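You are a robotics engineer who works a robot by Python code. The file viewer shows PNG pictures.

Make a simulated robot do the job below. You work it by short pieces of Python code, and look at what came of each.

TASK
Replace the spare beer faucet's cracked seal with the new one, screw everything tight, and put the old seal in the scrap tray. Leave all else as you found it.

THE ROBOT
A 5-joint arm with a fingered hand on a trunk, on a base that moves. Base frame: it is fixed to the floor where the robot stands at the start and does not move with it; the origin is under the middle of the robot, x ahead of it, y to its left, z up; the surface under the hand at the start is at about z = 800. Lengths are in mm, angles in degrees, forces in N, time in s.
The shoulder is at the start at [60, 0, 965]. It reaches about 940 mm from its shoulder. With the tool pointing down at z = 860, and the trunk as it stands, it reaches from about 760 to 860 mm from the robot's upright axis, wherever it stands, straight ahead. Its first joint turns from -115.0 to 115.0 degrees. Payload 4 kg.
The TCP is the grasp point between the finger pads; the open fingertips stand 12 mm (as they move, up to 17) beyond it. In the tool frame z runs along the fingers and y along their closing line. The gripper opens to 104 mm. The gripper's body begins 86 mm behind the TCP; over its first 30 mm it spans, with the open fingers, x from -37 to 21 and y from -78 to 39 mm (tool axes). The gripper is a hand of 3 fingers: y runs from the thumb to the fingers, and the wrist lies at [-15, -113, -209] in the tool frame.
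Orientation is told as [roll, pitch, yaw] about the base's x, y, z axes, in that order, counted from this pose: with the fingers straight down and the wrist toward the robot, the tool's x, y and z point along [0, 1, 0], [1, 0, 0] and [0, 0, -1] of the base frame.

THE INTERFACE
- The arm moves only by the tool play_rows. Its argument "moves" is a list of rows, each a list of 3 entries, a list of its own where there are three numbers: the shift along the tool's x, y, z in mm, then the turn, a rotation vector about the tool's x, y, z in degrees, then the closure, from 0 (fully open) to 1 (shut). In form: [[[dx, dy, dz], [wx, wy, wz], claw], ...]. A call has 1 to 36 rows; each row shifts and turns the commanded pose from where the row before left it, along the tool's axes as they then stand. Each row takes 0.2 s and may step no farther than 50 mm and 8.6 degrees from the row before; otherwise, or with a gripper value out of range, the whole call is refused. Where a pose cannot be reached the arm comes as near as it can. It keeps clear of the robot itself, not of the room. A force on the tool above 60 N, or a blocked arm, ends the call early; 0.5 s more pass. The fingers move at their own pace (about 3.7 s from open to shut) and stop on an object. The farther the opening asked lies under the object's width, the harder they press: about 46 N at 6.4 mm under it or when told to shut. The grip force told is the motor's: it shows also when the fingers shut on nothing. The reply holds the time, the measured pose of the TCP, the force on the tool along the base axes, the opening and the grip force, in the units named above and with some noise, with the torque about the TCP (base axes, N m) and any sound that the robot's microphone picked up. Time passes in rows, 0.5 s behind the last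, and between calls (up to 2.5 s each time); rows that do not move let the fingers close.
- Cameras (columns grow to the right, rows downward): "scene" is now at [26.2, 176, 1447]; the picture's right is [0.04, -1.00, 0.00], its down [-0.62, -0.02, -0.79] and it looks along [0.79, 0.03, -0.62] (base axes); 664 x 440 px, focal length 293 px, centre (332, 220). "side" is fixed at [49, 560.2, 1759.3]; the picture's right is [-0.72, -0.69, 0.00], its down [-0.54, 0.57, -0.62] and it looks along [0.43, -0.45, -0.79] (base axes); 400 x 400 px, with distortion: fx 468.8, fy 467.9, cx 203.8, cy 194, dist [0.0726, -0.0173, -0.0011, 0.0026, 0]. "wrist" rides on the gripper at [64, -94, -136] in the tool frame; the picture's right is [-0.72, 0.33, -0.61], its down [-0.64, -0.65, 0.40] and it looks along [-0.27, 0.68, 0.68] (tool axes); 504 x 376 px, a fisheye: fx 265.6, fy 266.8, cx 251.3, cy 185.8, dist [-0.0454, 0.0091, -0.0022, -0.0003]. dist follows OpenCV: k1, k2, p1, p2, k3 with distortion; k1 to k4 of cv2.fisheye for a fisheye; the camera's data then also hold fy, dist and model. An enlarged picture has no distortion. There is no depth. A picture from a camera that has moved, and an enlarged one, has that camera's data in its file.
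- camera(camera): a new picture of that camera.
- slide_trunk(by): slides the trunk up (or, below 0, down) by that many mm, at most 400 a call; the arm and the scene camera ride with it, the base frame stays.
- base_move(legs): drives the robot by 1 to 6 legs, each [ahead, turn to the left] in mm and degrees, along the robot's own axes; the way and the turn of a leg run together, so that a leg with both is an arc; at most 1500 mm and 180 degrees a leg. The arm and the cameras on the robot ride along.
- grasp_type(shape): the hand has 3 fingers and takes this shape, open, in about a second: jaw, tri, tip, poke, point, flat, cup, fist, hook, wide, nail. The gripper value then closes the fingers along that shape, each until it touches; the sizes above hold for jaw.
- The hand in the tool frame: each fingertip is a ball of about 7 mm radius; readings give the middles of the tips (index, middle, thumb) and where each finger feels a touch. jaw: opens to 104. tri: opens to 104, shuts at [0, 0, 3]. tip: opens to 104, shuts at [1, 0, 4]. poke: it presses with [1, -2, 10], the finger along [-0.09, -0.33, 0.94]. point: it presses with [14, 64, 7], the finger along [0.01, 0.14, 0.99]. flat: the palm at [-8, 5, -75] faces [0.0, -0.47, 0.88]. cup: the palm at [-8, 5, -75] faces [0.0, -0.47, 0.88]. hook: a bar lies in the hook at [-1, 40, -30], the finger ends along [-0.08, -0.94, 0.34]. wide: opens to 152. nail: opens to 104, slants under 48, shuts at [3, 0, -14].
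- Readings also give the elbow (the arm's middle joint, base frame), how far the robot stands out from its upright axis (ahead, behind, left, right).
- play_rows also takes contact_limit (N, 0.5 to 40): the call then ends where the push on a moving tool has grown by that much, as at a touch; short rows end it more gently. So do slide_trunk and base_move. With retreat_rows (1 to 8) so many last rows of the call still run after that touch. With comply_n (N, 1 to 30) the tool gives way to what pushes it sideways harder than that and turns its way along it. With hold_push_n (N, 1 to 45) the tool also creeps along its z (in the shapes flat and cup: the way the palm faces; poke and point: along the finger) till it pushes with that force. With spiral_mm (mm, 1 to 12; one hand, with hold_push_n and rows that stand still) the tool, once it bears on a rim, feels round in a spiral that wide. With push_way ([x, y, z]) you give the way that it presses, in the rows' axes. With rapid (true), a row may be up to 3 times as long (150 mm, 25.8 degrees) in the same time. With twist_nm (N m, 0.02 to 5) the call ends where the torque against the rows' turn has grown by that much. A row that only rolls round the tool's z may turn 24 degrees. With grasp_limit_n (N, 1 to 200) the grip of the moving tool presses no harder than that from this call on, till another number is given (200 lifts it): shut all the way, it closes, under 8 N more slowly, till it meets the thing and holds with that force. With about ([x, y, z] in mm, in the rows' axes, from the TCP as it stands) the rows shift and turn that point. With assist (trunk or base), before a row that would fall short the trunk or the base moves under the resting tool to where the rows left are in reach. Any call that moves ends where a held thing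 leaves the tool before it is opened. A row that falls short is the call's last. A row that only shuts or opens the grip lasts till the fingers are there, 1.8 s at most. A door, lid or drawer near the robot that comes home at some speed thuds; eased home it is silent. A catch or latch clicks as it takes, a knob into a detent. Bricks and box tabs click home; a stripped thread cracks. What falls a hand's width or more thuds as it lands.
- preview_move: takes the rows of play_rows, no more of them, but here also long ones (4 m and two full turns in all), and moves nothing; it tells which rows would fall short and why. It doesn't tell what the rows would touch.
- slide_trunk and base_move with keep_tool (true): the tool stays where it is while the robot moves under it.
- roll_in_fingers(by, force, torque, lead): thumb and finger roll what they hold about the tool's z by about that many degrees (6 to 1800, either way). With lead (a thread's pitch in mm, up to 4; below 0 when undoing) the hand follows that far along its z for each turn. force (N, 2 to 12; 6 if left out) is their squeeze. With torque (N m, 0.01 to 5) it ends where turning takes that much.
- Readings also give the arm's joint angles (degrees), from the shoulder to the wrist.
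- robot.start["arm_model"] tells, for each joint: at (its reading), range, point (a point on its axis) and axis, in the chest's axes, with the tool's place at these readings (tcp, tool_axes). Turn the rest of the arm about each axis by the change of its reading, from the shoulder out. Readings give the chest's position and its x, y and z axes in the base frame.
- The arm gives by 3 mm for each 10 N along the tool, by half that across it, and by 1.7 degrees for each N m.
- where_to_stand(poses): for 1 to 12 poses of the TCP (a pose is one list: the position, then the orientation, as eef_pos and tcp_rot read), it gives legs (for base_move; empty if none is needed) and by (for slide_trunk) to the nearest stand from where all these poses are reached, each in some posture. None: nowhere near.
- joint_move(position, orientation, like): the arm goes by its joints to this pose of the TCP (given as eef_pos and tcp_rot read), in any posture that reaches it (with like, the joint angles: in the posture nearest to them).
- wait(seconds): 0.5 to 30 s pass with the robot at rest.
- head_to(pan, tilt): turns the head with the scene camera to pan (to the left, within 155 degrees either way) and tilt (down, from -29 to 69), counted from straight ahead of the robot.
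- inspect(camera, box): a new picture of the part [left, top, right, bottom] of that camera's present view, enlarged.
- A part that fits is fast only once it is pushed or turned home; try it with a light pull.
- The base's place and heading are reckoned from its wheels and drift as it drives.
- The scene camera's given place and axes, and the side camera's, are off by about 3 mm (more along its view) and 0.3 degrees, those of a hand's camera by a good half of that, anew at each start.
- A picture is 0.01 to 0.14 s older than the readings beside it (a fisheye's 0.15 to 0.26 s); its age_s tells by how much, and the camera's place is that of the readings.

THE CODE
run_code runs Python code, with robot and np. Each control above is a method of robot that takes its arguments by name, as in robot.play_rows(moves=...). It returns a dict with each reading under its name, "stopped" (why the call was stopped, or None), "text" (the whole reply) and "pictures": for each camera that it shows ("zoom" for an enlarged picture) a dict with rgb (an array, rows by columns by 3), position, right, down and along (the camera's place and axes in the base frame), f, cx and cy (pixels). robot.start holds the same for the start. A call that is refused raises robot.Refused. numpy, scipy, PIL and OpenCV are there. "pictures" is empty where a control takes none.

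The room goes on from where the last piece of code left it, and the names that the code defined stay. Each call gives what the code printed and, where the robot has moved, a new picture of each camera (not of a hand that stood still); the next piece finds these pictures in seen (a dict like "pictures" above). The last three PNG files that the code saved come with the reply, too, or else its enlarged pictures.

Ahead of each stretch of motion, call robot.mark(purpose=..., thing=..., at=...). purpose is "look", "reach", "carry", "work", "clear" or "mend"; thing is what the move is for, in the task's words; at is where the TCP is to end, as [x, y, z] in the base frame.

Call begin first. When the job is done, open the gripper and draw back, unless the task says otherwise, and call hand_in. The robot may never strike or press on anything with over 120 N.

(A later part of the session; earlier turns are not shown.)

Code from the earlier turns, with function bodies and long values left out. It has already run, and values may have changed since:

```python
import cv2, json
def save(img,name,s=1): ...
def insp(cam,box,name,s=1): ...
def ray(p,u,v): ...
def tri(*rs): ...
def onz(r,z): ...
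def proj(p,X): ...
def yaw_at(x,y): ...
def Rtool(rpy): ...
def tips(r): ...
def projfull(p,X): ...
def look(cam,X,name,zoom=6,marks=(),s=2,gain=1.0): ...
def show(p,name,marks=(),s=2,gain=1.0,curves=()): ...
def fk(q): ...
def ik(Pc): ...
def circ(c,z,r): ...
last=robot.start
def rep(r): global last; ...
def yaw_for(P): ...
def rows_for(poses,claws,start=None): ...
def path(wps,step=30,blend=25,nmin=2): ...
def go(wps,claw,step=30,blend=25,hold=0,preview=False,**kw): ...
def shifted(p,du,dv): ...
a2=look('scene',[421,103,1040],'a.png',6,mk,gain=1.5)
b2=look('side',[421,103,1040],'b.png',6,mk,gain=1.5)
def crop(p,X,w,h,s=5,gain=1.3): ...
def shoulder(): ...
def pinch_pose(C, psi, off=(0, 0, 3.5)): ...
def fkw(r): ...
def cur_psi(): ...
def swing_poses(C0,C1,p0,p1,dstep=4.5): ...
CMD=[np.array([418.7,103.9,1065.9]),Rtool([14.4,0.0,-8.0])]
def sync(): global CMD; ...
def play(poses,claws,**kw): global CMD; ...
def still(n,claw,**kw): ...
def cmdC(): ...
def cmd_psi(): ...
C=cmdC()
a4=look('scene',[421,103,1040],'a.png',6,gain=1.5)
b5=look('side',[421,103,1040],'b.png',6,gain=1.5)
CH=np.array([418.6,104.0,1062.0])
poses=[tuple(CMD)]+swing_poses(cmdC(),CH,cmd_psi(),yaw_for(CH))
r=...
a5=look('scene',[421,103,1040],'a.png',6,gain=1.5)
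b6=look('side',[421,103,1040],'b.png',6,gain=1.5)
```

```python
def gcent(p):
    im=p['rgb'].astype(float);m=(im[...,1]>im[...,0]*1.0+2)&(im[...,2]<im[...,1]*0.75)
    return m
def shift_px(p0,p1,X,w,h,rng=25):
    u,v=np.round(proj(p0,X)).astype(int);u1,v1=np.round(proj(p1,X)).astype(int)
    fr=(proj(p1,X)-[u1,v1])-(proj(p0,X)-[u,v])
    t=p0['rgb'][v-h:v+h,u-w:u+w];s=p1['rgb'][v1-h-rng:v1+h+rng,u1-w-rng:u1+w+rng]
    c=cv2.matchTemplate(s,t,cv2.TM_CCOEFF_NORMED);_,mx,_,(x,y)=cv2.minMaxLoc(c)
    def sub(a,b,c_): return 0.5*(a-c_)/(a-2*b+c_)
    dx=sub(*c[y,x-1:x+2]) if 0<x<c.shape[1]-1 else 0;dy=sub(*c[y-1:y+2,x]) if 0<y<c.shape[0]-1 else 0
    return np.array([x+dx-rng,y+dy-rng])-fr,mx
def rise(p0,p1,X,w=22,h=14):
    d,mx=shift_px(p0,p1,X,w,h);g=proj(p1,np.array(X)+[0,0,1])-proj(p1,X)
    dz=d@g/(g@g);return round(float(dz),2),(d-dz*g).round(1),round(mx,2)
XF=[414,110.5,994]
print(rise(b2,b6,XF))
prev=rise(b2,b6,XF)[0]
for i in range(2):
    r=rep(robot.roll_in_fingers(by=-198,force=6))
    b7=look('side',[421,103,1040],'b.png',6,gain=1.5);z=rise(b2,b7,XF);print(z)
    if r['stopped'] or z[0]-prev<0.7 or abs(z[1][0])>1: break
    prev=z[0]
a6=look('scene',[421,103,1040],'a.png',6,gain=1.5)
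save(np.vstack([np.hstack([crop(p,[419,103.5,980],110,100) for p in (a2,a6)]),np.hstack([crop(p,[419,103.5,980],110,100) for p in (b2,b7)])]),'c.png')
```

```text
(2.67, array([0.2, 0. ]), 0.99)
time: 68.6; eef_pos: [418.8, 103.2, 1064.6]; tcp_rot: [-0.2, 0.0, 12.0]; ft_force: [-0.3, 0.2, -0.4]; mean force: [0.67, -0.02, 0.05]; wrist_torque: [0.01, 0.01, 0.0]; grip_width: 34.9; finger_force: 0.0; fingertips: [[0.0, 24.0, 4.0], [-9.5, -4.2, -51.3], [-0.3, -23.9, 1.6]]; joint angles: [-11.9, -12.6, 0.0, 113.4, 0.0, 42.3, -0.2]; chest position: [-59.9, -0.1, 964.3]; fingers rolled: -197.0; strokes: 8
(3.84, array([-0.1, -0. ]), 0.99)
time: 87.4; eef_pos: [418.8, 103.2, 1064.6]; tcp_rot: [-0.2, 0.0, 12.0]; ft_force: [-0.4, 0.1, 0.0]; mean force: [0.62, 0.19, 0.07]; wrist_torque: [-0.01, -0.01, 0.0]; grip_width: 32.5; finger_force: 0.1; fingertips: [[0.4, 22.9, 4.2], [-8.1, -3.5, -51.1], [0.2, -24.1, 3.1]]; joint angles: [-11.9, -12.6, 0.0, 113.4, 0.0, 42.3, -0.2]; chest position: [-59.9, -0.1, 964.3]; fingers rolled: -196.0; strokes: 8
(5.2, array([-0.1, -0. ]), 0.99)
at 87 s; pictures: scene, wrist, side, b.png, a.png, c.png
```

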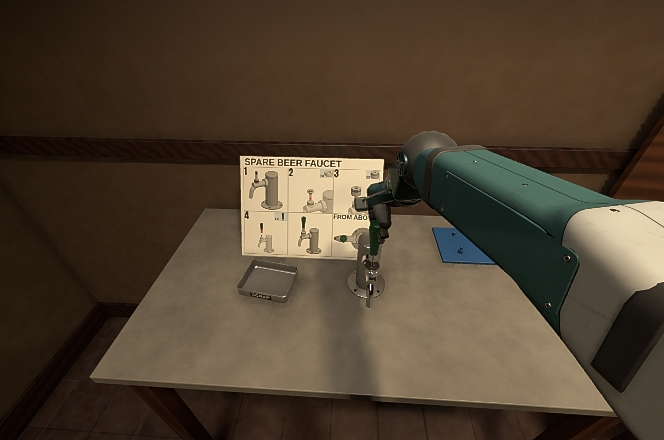

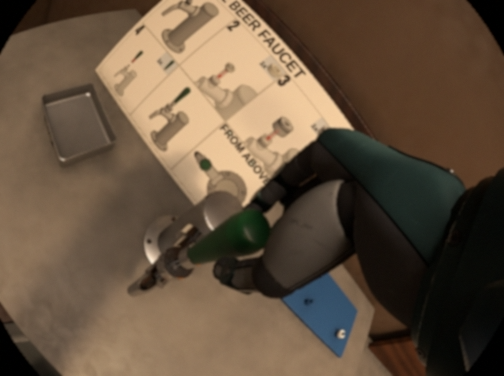

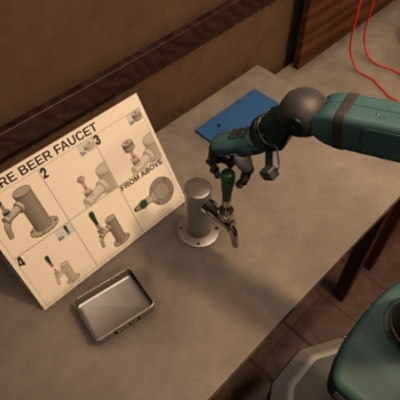

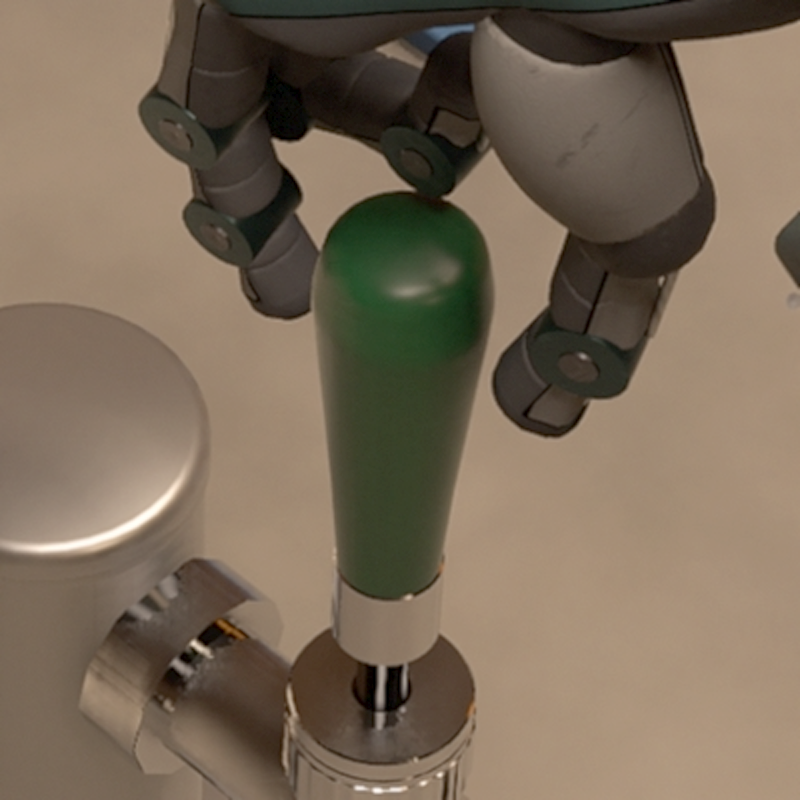

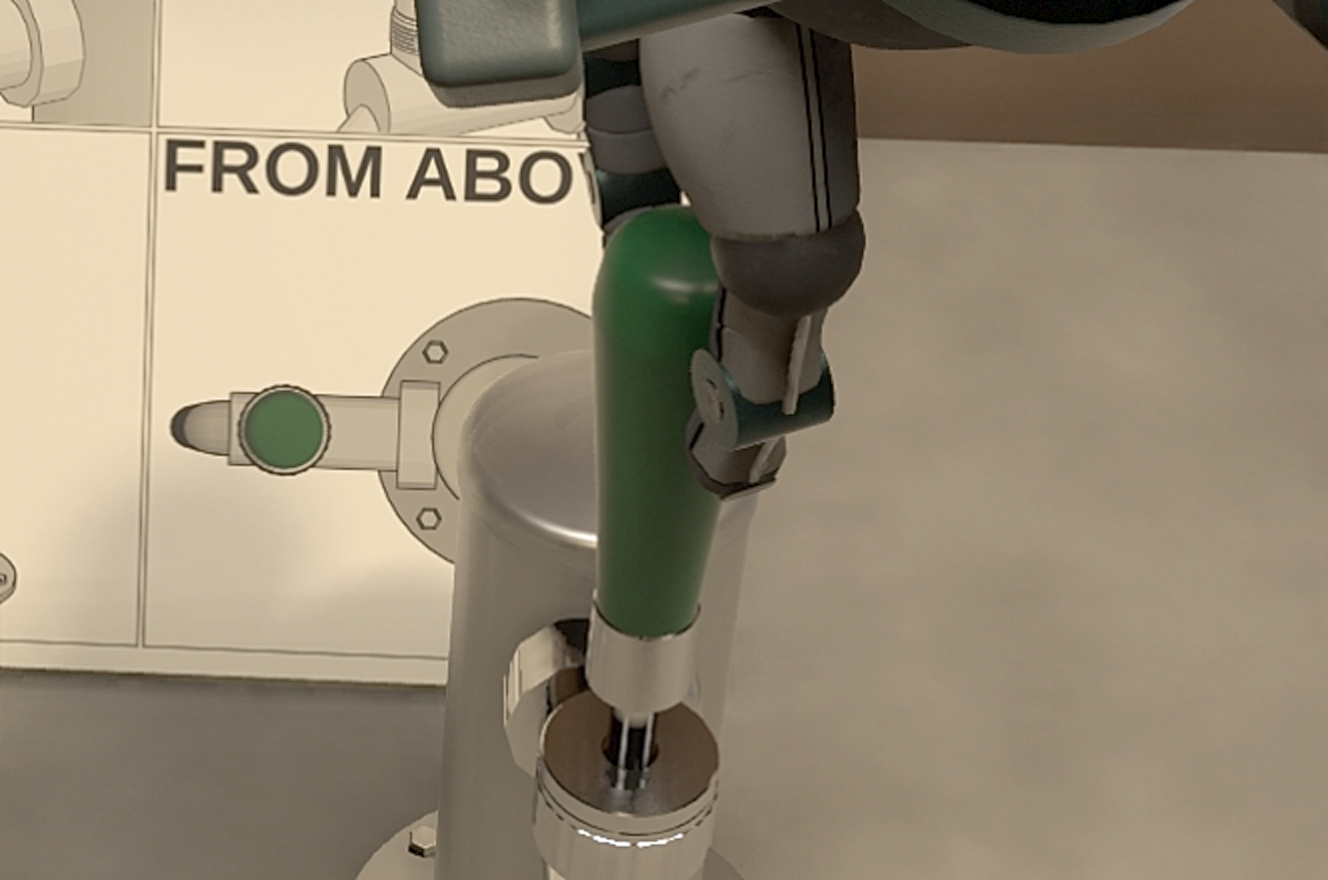

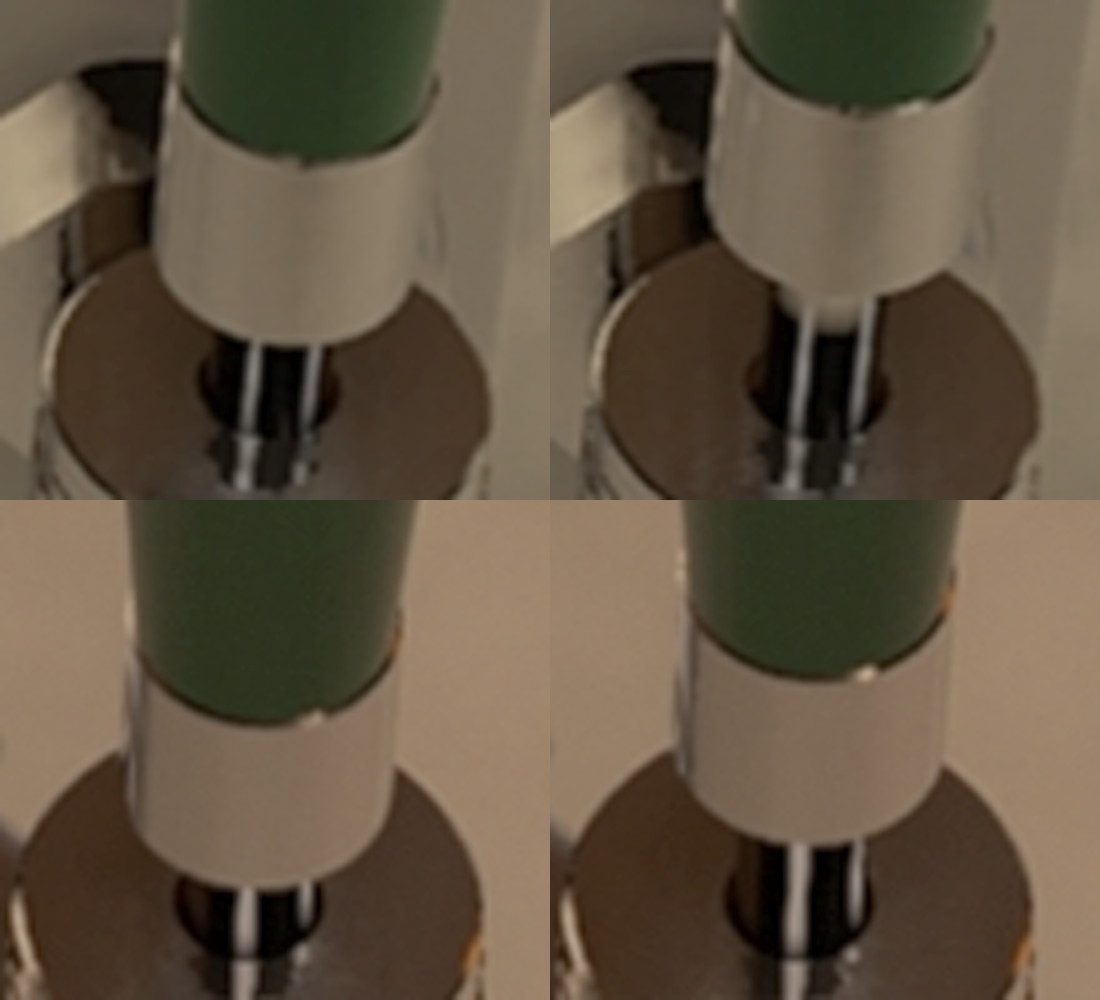

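```python
def vpose(P): P=np.array(P,float);return (P,Rtool([0,0,yaw_for(P)]))
r=play([vpose(CMD[0]+[0.5,0.9,6])],0.68)
r=rep(robot.roll_in_fingers(by=-430,force=6))
b8=look('side',[421,103,1040],'b.png',6,gain=1.5);z=rise(b2,b8,XF);print(z)
a7=look('scene',[421,103,1040],'a.png',6,gain=1.5)
save(np.vstack([np.hstack([crop(p,[419,103.5,985],110,100) for p in (a6,a7)]),np.hstack([crop(p,[419,103.5,985],110,100) for p in (b7,b8)])]),'c.png')
```

```text
time: 88.2; eef_pos: [418.3, 104.8, 1072.0]; tcp_rot: [-0.1, 0.0, 12.1]; ft_force: [0.2, -0.6, 0.1]; wrist_torque: [0.0, 0.02, 0.01]; grip_width: 32.5; finger_force: 0.0; fingertips: [[-0.1, 23.7, 4.2], [-9.4, -3.7, -47.7], [0.2, -24.1, 3.1]]; joint angles: [-12.0, -12.7, 0.0, 112.4, 0.0, 43.3, -0.1]; joints allow a turn about the tool's z of: [0.0, 0.0]; chest position: [-59.8, -0.1, 964.3]
time: 114.6; eef_pos: [418.6, 104.8, 1071.9]; tcp_rot: [-0.1, 0.0, 12.1]; ft_force: [0.4, -0.2, 0.5]; mean force: [0.71, 0.17, -0.01]; wrist_torque: [0.01, 0.01, 0.01]; grip_width: 31.8; finger_force: 0.0; fingertips: [[2.3, 23.1, 4.5], [-9.1, -3.1, -51.7], [-2.8, -25.1, 3.7]]; joint angles: [-12.0, -12.6, 0.0, 112.4, 0.0, 43.3, -0.1]; chest position: [-59.9, -0.1, 964.3]; fingers rolled: -427.0; strokes: 12
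(6.55, array([1.1, 0.1]), 0.97)
at 115 s; pictures: scene, wrist, side, b.png, a.png, c.png
```

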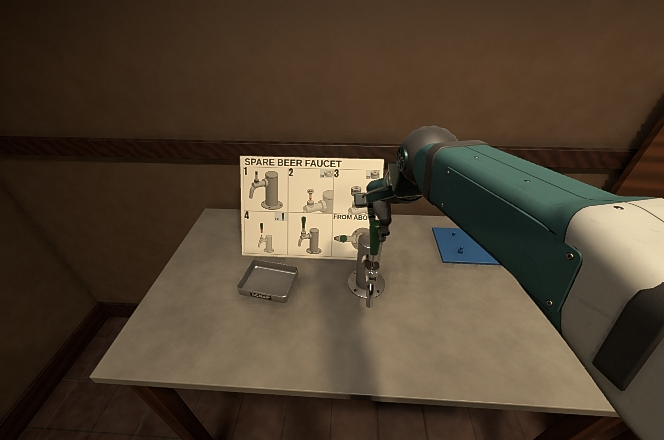

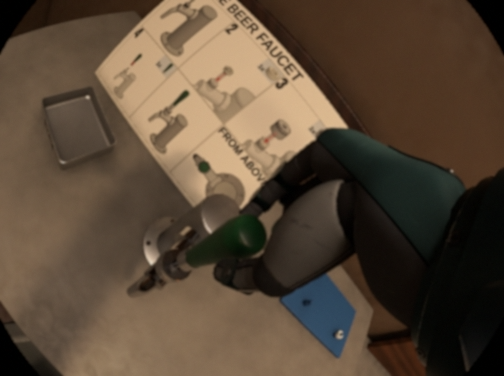

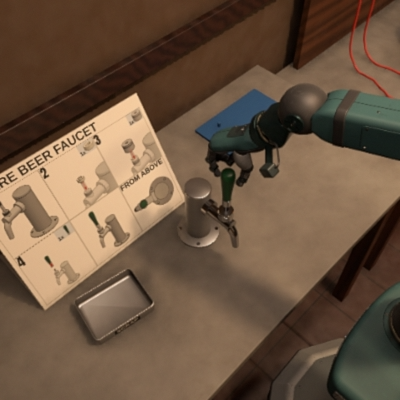

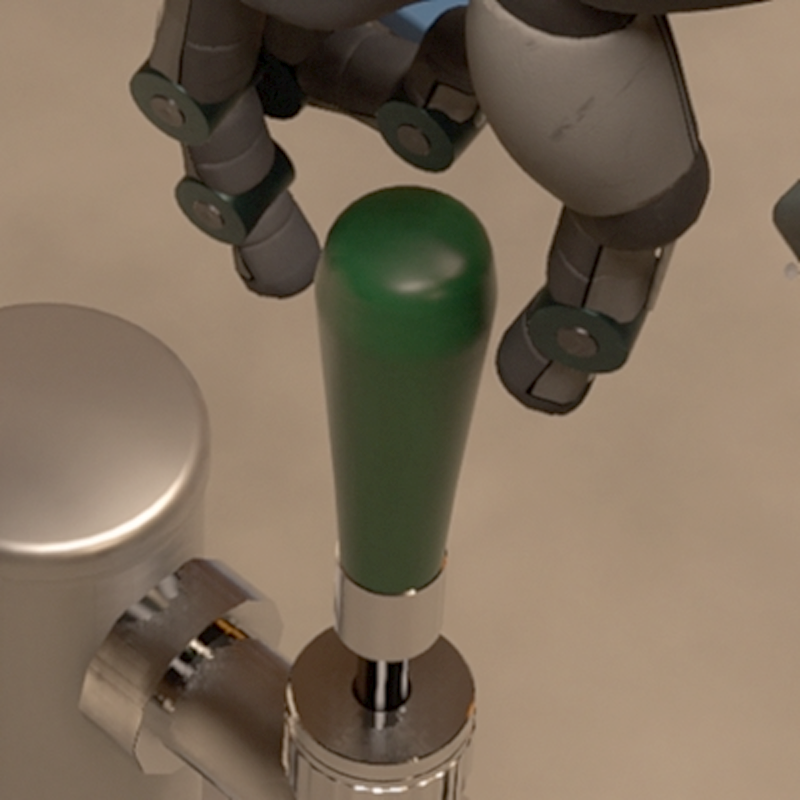

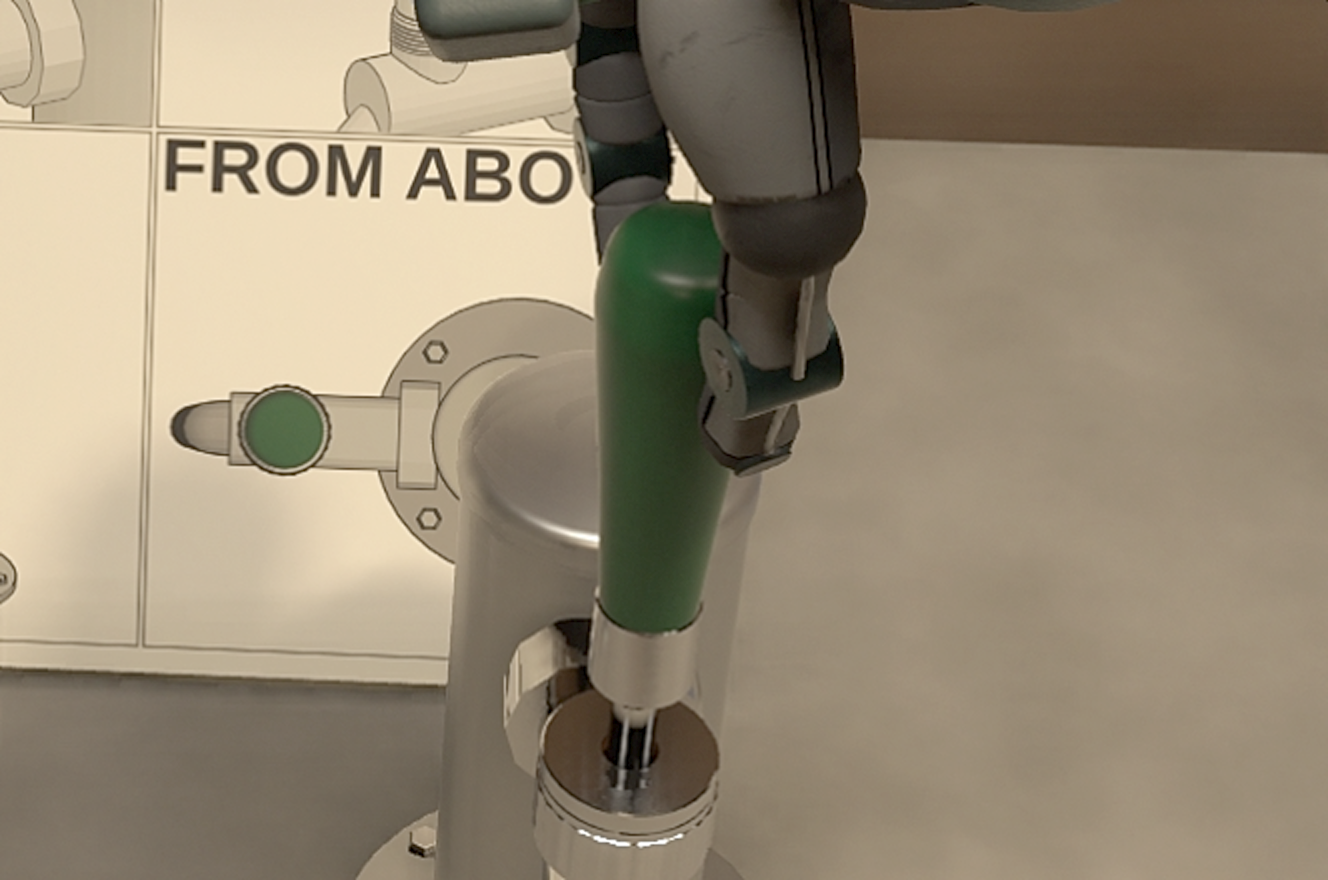

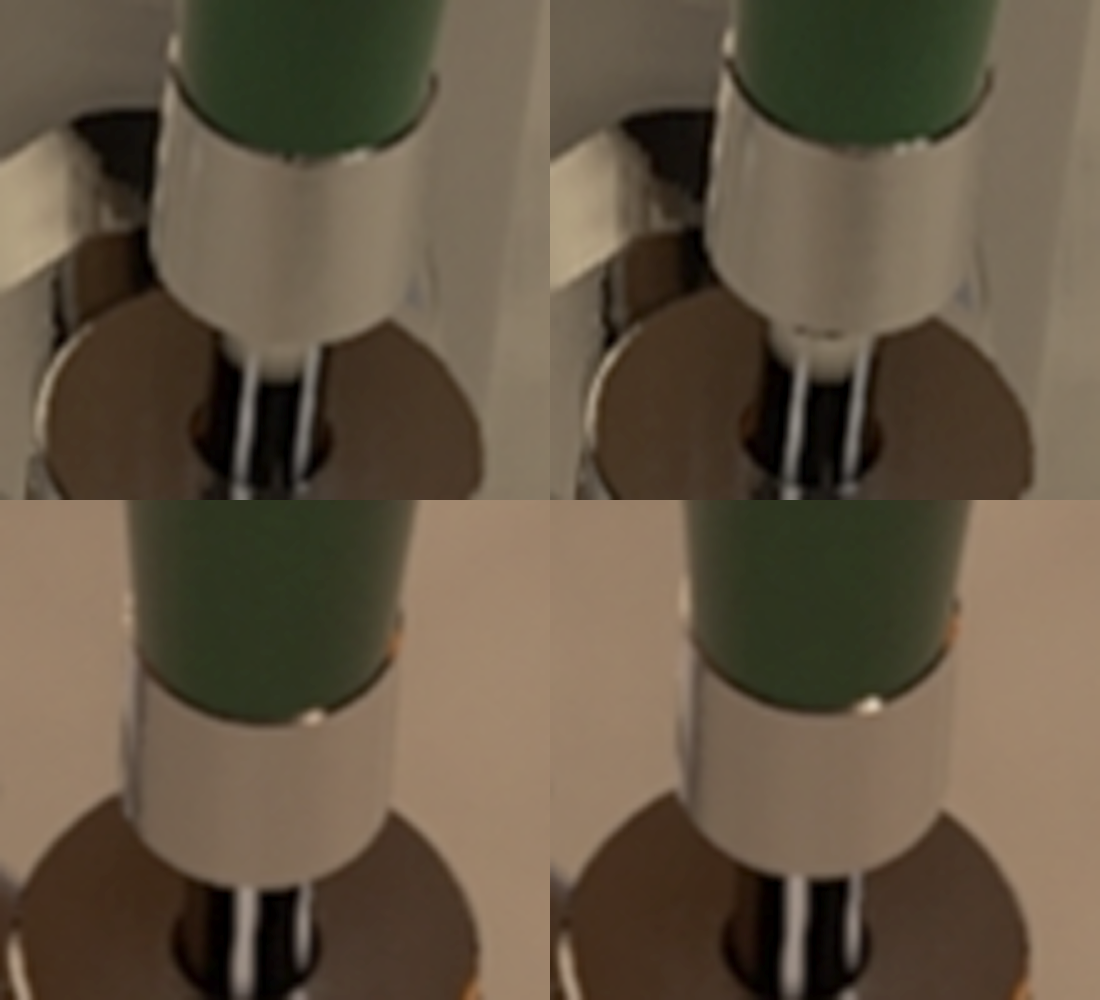

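```python
def cpath(wps,step=30,blend=25,nmin=2):
    sv=last['eef_pos'];last['eef_pos']=CMD[0].tolist()
    P=path(wps,step,blend,nmin);last['eef_pos']=sv
    return [vpose(p) for p in P]
robot.mark(purpose='carry',thing='faucet handle',at=[711,-199,895])
print(CMD[0])
r=still(2,1.0,grasp_limit_n=12)
hg=dict(pos=np.array(r['eef_pos']),tips=r['fingertips'])
a8=look('scene',[421,103,1040],'t.png',6);b9=look('side',[421,103,1040],'t.png',6);c9=look('wrist',[419,104,1010],'t.png',4)
r=play(cpath([CMD[0]+[0,0,18]],5),1.0,contact_limit=6)
a9=look('scene',[421,103,1040],'a.png',6,gain=1.5);b10=look('side',[421,103,1030],'b.png',6,gain=1.5);c10=look('wrist',[419,104,1028],'c.png',4,gain=1.5)
```

```text
[ 419.1  104.9 1071.5]
time: 116.1; eef_pos: [418.7, 104.8, 1071.7]; tcp_rot: [-0.1, 0.0, 12.1]; ft_force: [0.1, 0.0, -0.6]; mean force: [0.15, -0.09, 0.08]; wrist_torque: [0.01, -0.01, 0.02]; grip_width: 24.4; finger_force: 11.9; fingertips: [[0.0, 18.1, 4.3], [-8.5, -4.1, -54.8], [0.0, -19.9, 2.6]]; touch: [[-0.1, 13.4, 2.7], None, [1.1, -13.9, 1.7]]; joint angles: [-12.0, -12.6, 0.0, 112.4, 0.0, 43.2, -0.1]; joints allow a turn about the tool's z of: [0.0, 0.0]; chest position: [-59.8, -0.1, 964.3]
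time: 117.9; eef_pos: [419.9, 104.2, 1087.3]; tcp_rot: [-0.1, 0.0, 12.1]; ft_force: [0.5, 0.4, -0.3]; wrist_torque: [-0.02, -0.02, -0.01]; grip_width: 24.4; finger_force: 11.7; fingertips: [[0.0, 18.1, 4.3], [-9.2, -3.5, -57.9], [0.0, -19.9, 2.6]]; touch: [[0.7, 14.5, 2.5], None, [0.4, -14.2, 2.0]]; joint angles: [-12.0, -12.6, 0.0, 109.9, 0.0, 45.9, -0.1]; joints allow a turn about the tool's z of: [0.0, 0.0]; chest position: [-59.8, -0.1, 964.3]
at 118 s; pictures: scene, wrist, side, a.png, b.png, c.png
```

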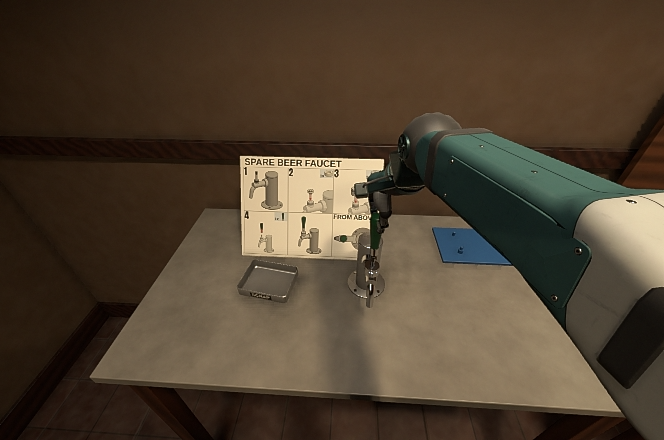

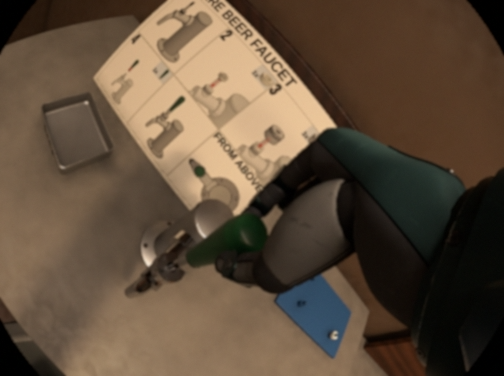

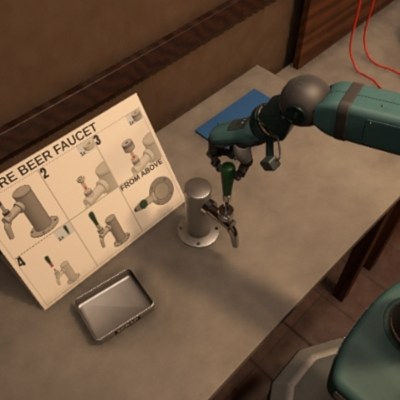

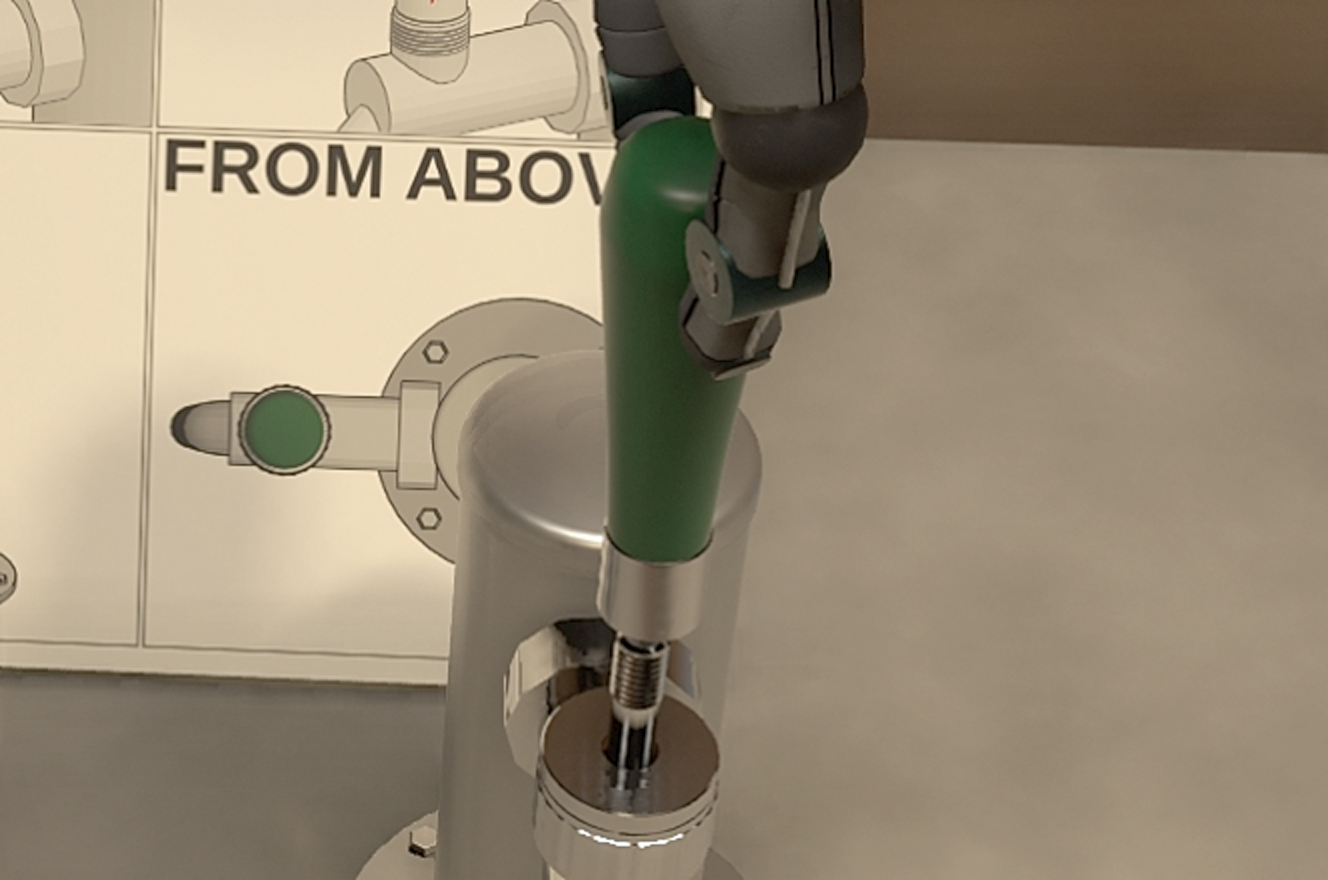

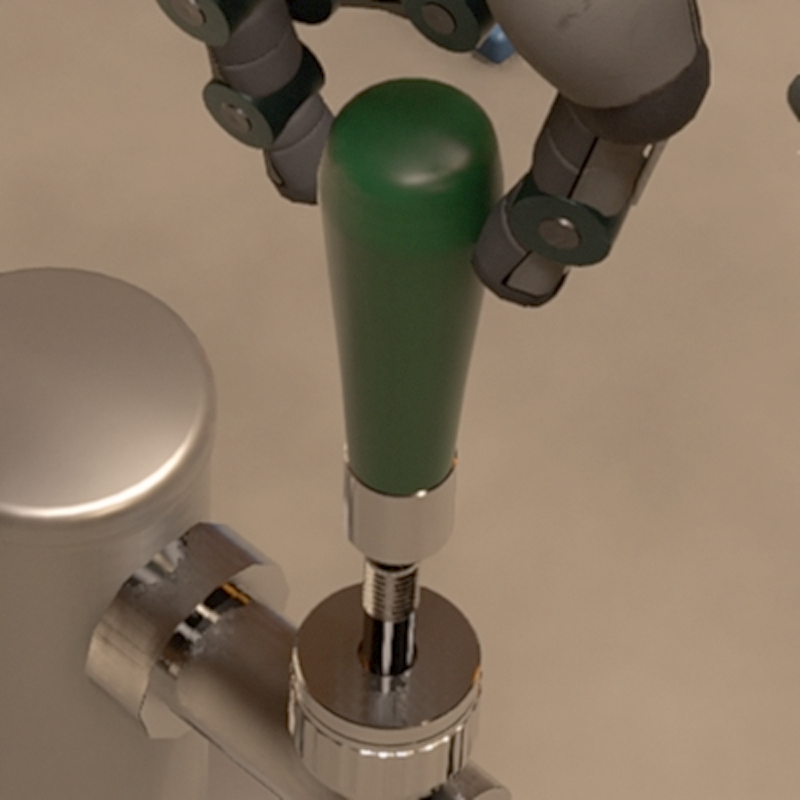

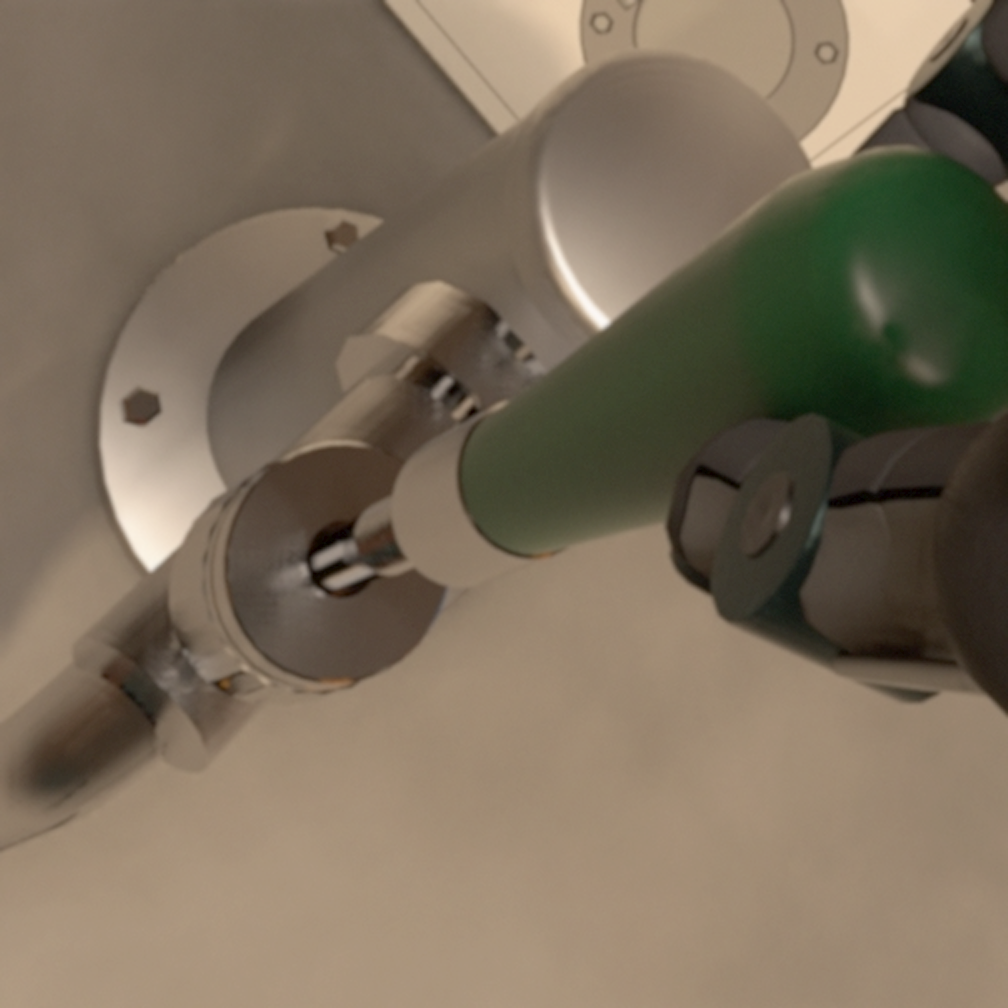

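```python
poses=cpath([CMD[0]+[0,0,25],[710.5,-199.5,1000],[710.5,-199.5,921]],38,blend=18)
print(len(poses),robot.preview_move(moves=rows_for(poses,[1]*len(poses),start=CMD))['text'])
r=play(poses,1.0);print(fkw(r))
PA=[711,-199.5,821]
a10=look('scene',[711,-199.5,850],'a.png',6,gain=1.5);b11=look('side',[711,-199.5,850],'b.png',6,gain=1.5);c11=look('wrist',[711,-199.5,840],'c.png',5,gain=1.5)
```

```text
21 every row is in reach
fingertips at the last pose, as now bent (base frame): [[729.0, -204.0, 916.0], [706.0, -207.0, 978.0], [692.0, -193.0, 917.0]]
time: 122.5; eef_pos: [710.9, -199.1, 919.8]; tcp_rot: [-0.2, 0.1, -16.7]; ft_force: [-0.9, 0.2, -0.8]; wrist_torque: [0.04, -0.01, 0.02]; grip_width: 24.4; finger_force: 11.9; fingertips: [[0.0, 18.1, 4.3], [-9.2, -3.5, -57.9], [0.0, -19.9, 2.6]]; touch: [[-0.1, 14.0, 3.5], None, [1.5, -14.6, 1.4]]; joint angles: [16.8, 46.0, 0.0, 57.0, 0.0, 40.0, -0.2]; joints allow a turn about the tool's z of: [0.0, 0.0]; chest position: [-59.7, -0.2, 964.3]
(array([ 710.5, -199.1,  920.4]), array([-1.200e-01,  1.000e-02, -1.665e+01]))
at 122 s; pictures: scene, wrist, side, a.png, b.png, c.png
```

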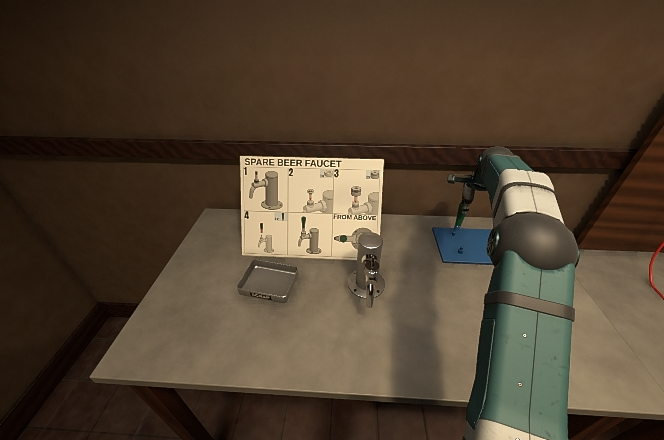

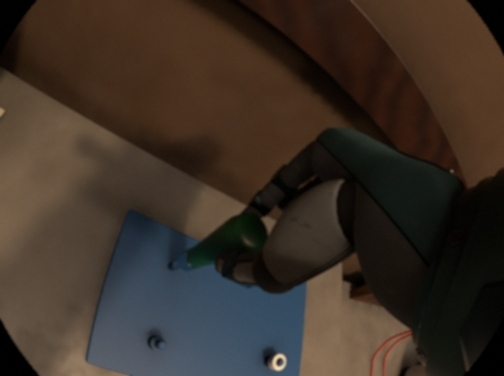

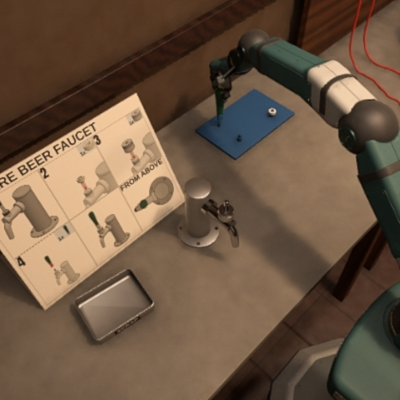

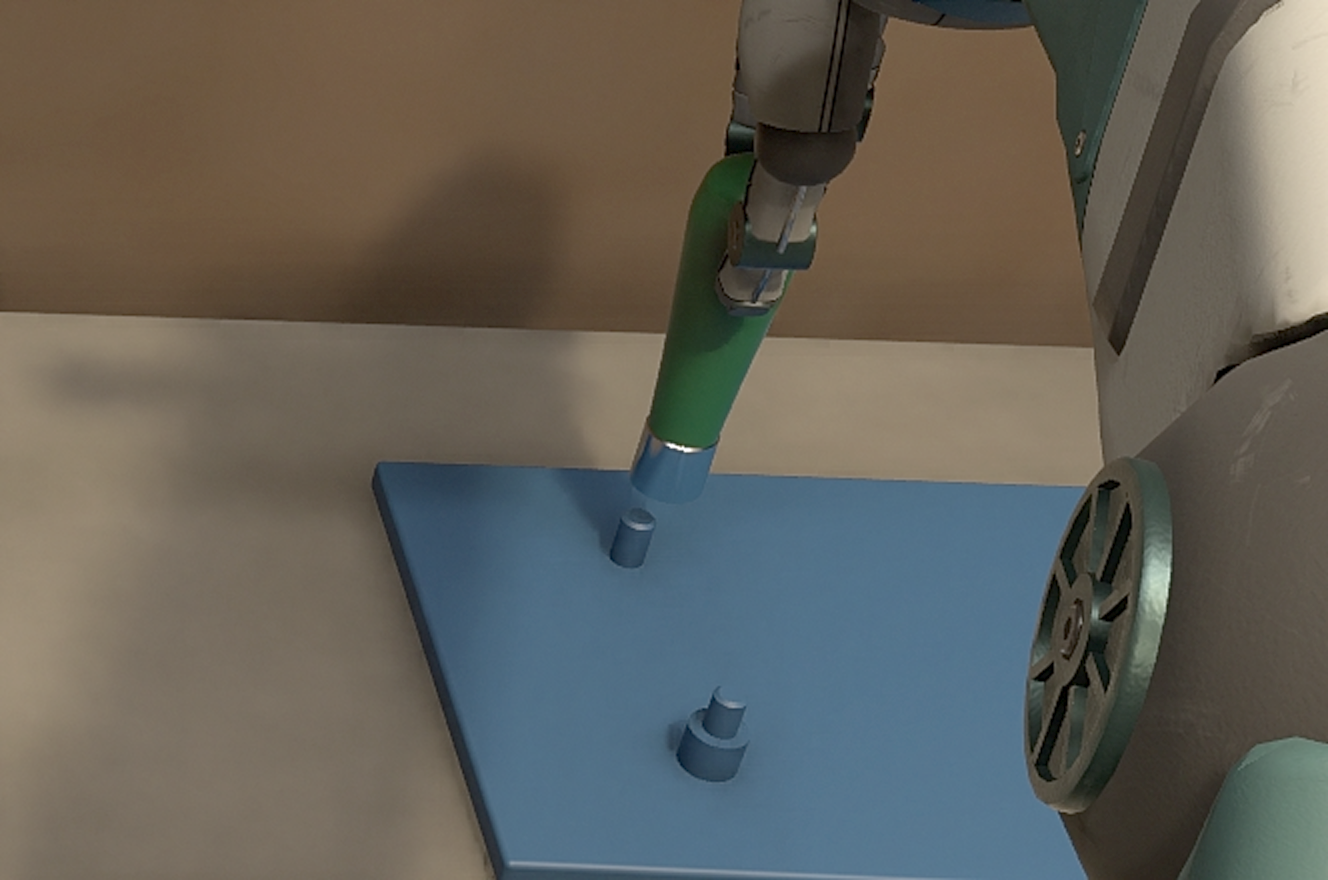

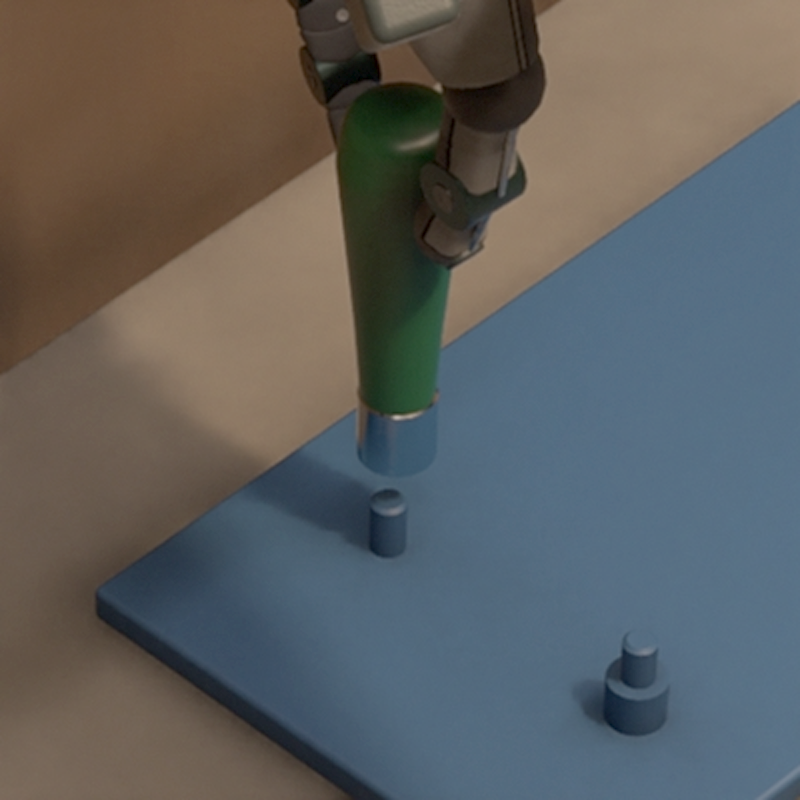

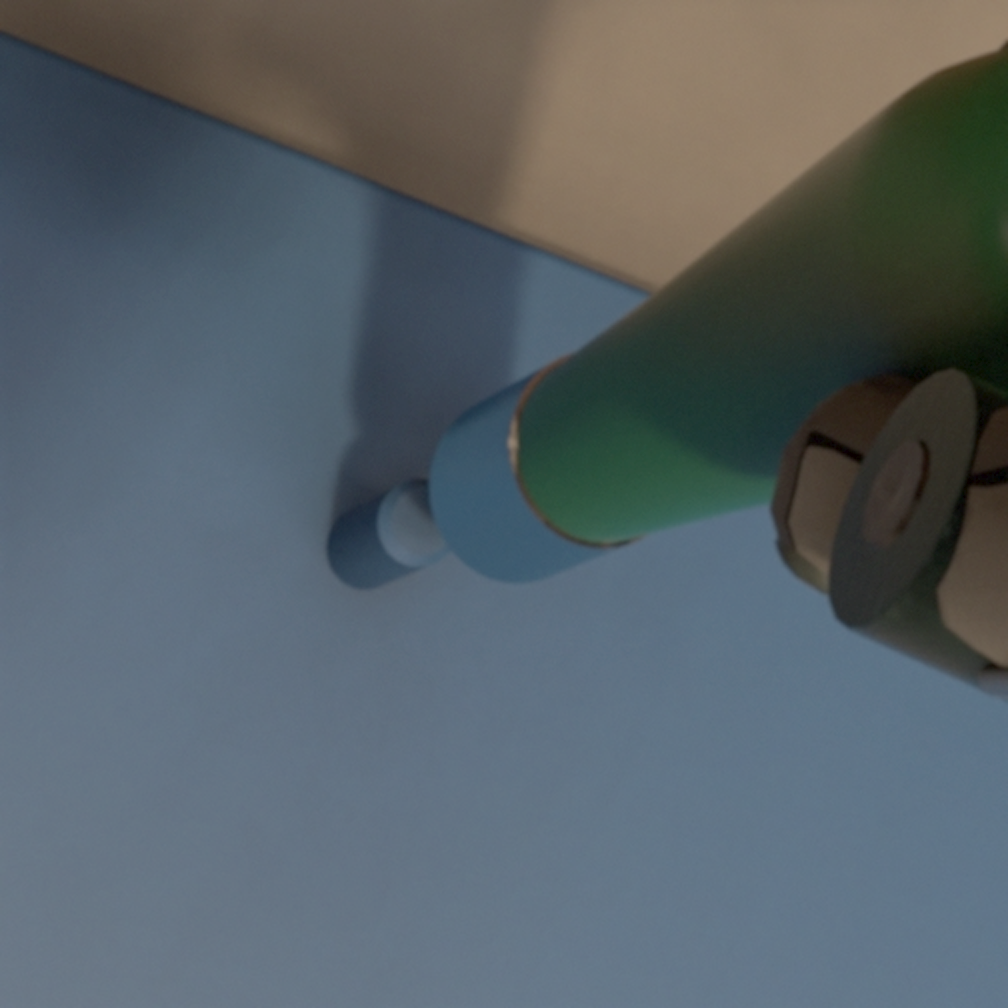

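```python
from scipy.ndimage import map_coordinates,gaussian_filter
def cyl_curves(p,X,h0,h1,r,parts='sbt'):
    # s: sides, b: near lower arc, t: near upper arc, f: far upper arc
    X=np.array(X,float);d=np.array(p['position'])[:2]-X[:2];a0=np.arctan2(d[1],d[0]);da=np.arccos(r/np.linalg.norm(d))
    def arc(z,a,b):
        t=np.linspace(a,b,max(12,int(r*4)));return np.c_[X[0]+r*np.cos(t),X[1]+r*np.sin(t),np.full(len(t),X[2]+z)]
    def line(a):
        z=np.linspace(h0,h1,max(4,int(abs(h1-h0)*1.2)));return np.c_[np.full(len(z),X[0]+r*np.cos(a)),np.full(len(z),X[1]+r*np.sin(a)),X[2]+z]
    cs=[]
    if 's' in parts or 'l' in parts: cs.append(line(a0-da))
    if 's' in parts or 'r' in parts: cs.append(line(a0+da))
    if 'b' in parts: cs.append(arc(h0,a0-da,a0+da))
    if 't' in parts: cs.append(arc(h1,a0-da,a0+da))
    if 'f' in parts: cs.append(arc(h1,a0+da,a0+2*np.pi-da))
    return cs
def model_curves(p,X,M): return [c for m in M for c in cyl_curves(p,X,*m)]
def grads(p):
    if '_g' not in p:
        im=np.log(p['rgb'].astype(float)+25);s=0.9 if p['rgb'].shape[0]!=504 else 1.3
        p['_g']=[(gaussian_filter(im[...,k],s,order=(0,1)),gaussian_filter(im[...,k],s,order=(1,0))) for k in range(3)]
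    return p['_g']
def fit2d(p,X,M,rng=4.0):
    U=[];N=[]
    for c in model_curves(p,X,M):
        u=np.array([proj(p,x) for x in c]);t=np.gradient(u,axis=0);t/=np.linalg.norm(t,axis=1)[:,None]
        U.append(u);N.append(np.c_[-t[:,1],t[:,0]])
    U=np.vstack(U)-0.5;N=np.vstack(N);G=grads(p)
    k=p['f']/((np.array(X)-p['position'])@p['along'])
    def score(D):
        Q=U[None]+D[:,None];e=0
        for gx,gy in G:
            e=e+(map_coordinates(gx,[Q[...,1],Q[...,0]],order=1)*N[:,0]+map_coordinates(gy,[Q[...,1],Q[...,0]],order=1)*N[:,1])**2
        return (e**0.25).mean(1)
    g=np.arange(-rng*k,rng*k+.1,0.7);D=np.array(np.meshgrid(g,g)).reshape(2,-1).T;b=D[score(D).argmax()]
    g=np.arange(-.8,.81,.1);D=b+np.array(np.meshgrid(g,g)).reshape(2,-1).T;s=score(D);b=D[s.argmax()]
    return proj(p,X)+b,s.max()
def at_depth(p,uv,X):
    o,d=ray(p,*uv);return o+d*((np.array(X)-o)@d)
def panel(p,X,items,mm=60,size=440,gain=1.6):
    k=p['f']/((np.array(X)-p['position'])@p['along']);s=size/(mm*k);c=proj(p,X)
    A=np.array([[s,0,size/2-s*(c[0]-.5)],[0,s,size/2-s*(c[1]-.5)]])
    im=cv2.warpAffine(p['rgb'],A,(size,size),flags=cv2.INTER_CUBIC);im=np.ascontiguousarray((255*(im/255.)**(1/gain)).astype(np.uint8));raw=im.copy()
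    for (Y,M),col in zip(items,[(255,255,0),(255,0,255),(0,255,255),(255,0,0)]):
        for cv in model_curves(p,Y,M):
            pts=np.array([(proj(p,x)-c)*s+size/2 for x in cv]);cv2.polylines(im,[np.round(pts*16).astype(np.int32)],False,col,1,cv2.LINE_AA,4)
    return np.vstack([raw,im])
def relfit(ps,X0,M0,X1,M1,name='a.png',rng0=6,rng1=5,mm=60,extra=None):
    u0=[fit2d(p,X0,M0,rng0) for p in ps];T0,e0=tri(*[ray(p,*u[0]) for p,u in zip(ps,u0)])
    L0=[at_depth(p,u[0],T0) for p,u in zip(ps,u0)];items=[[(l,M0)] for l in L0]
    print('ref',T0,e0,[round(u[1],3) for u in u0]);out=[T0]
    for (Xk,Mk,rk) in [(X1,M1,rng1)]+(extra or []):
        d=np.array(Xk,float)-X0
        u1=[fit2d(p,l+d,Mk,rk) for p,l in zip(ps,L0)]
        D,e1=tri(*[(ray(p,*u[0])[0]-l,ray(p,*u[0])[1]) for p,u,l in zip(ps,u1,L0)])
        print('rel',D,e1,[round(u[1],3) for u in u1]);out.append(D)
        for it,p,u,l in zip(items,ps,u1,L0): it.append((at_depth(p,u[0],l+D),Mk))
    save(np.hstack([panel(p,l+out[1]/2,it,mm) for p,l,it in zip(ps,L0,items)]),name)
    return out
MPEGA=[(-13,-1,4.2,'sbf')]
MFER=[(0,18.3,9.5,'sbt')]
o=relfit([a10,b11,c11],np.array([711.5,-199.5,820]),MPEGA,[710,-202,833],MFER)
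```

```text
ref [ 706.4 -194.9  822.5] [2.8, 2.0, 1.2] [np.float64(0.399), np.float64(0.395), np.float64(0.262)]
rel [ 3.5 -5.5 12.8] [0.3, 0.6, 0.4] [np.float64(0.478), np.float64(0.405), np.float64(0.318)]
at 122 s; pictures: a.png
```

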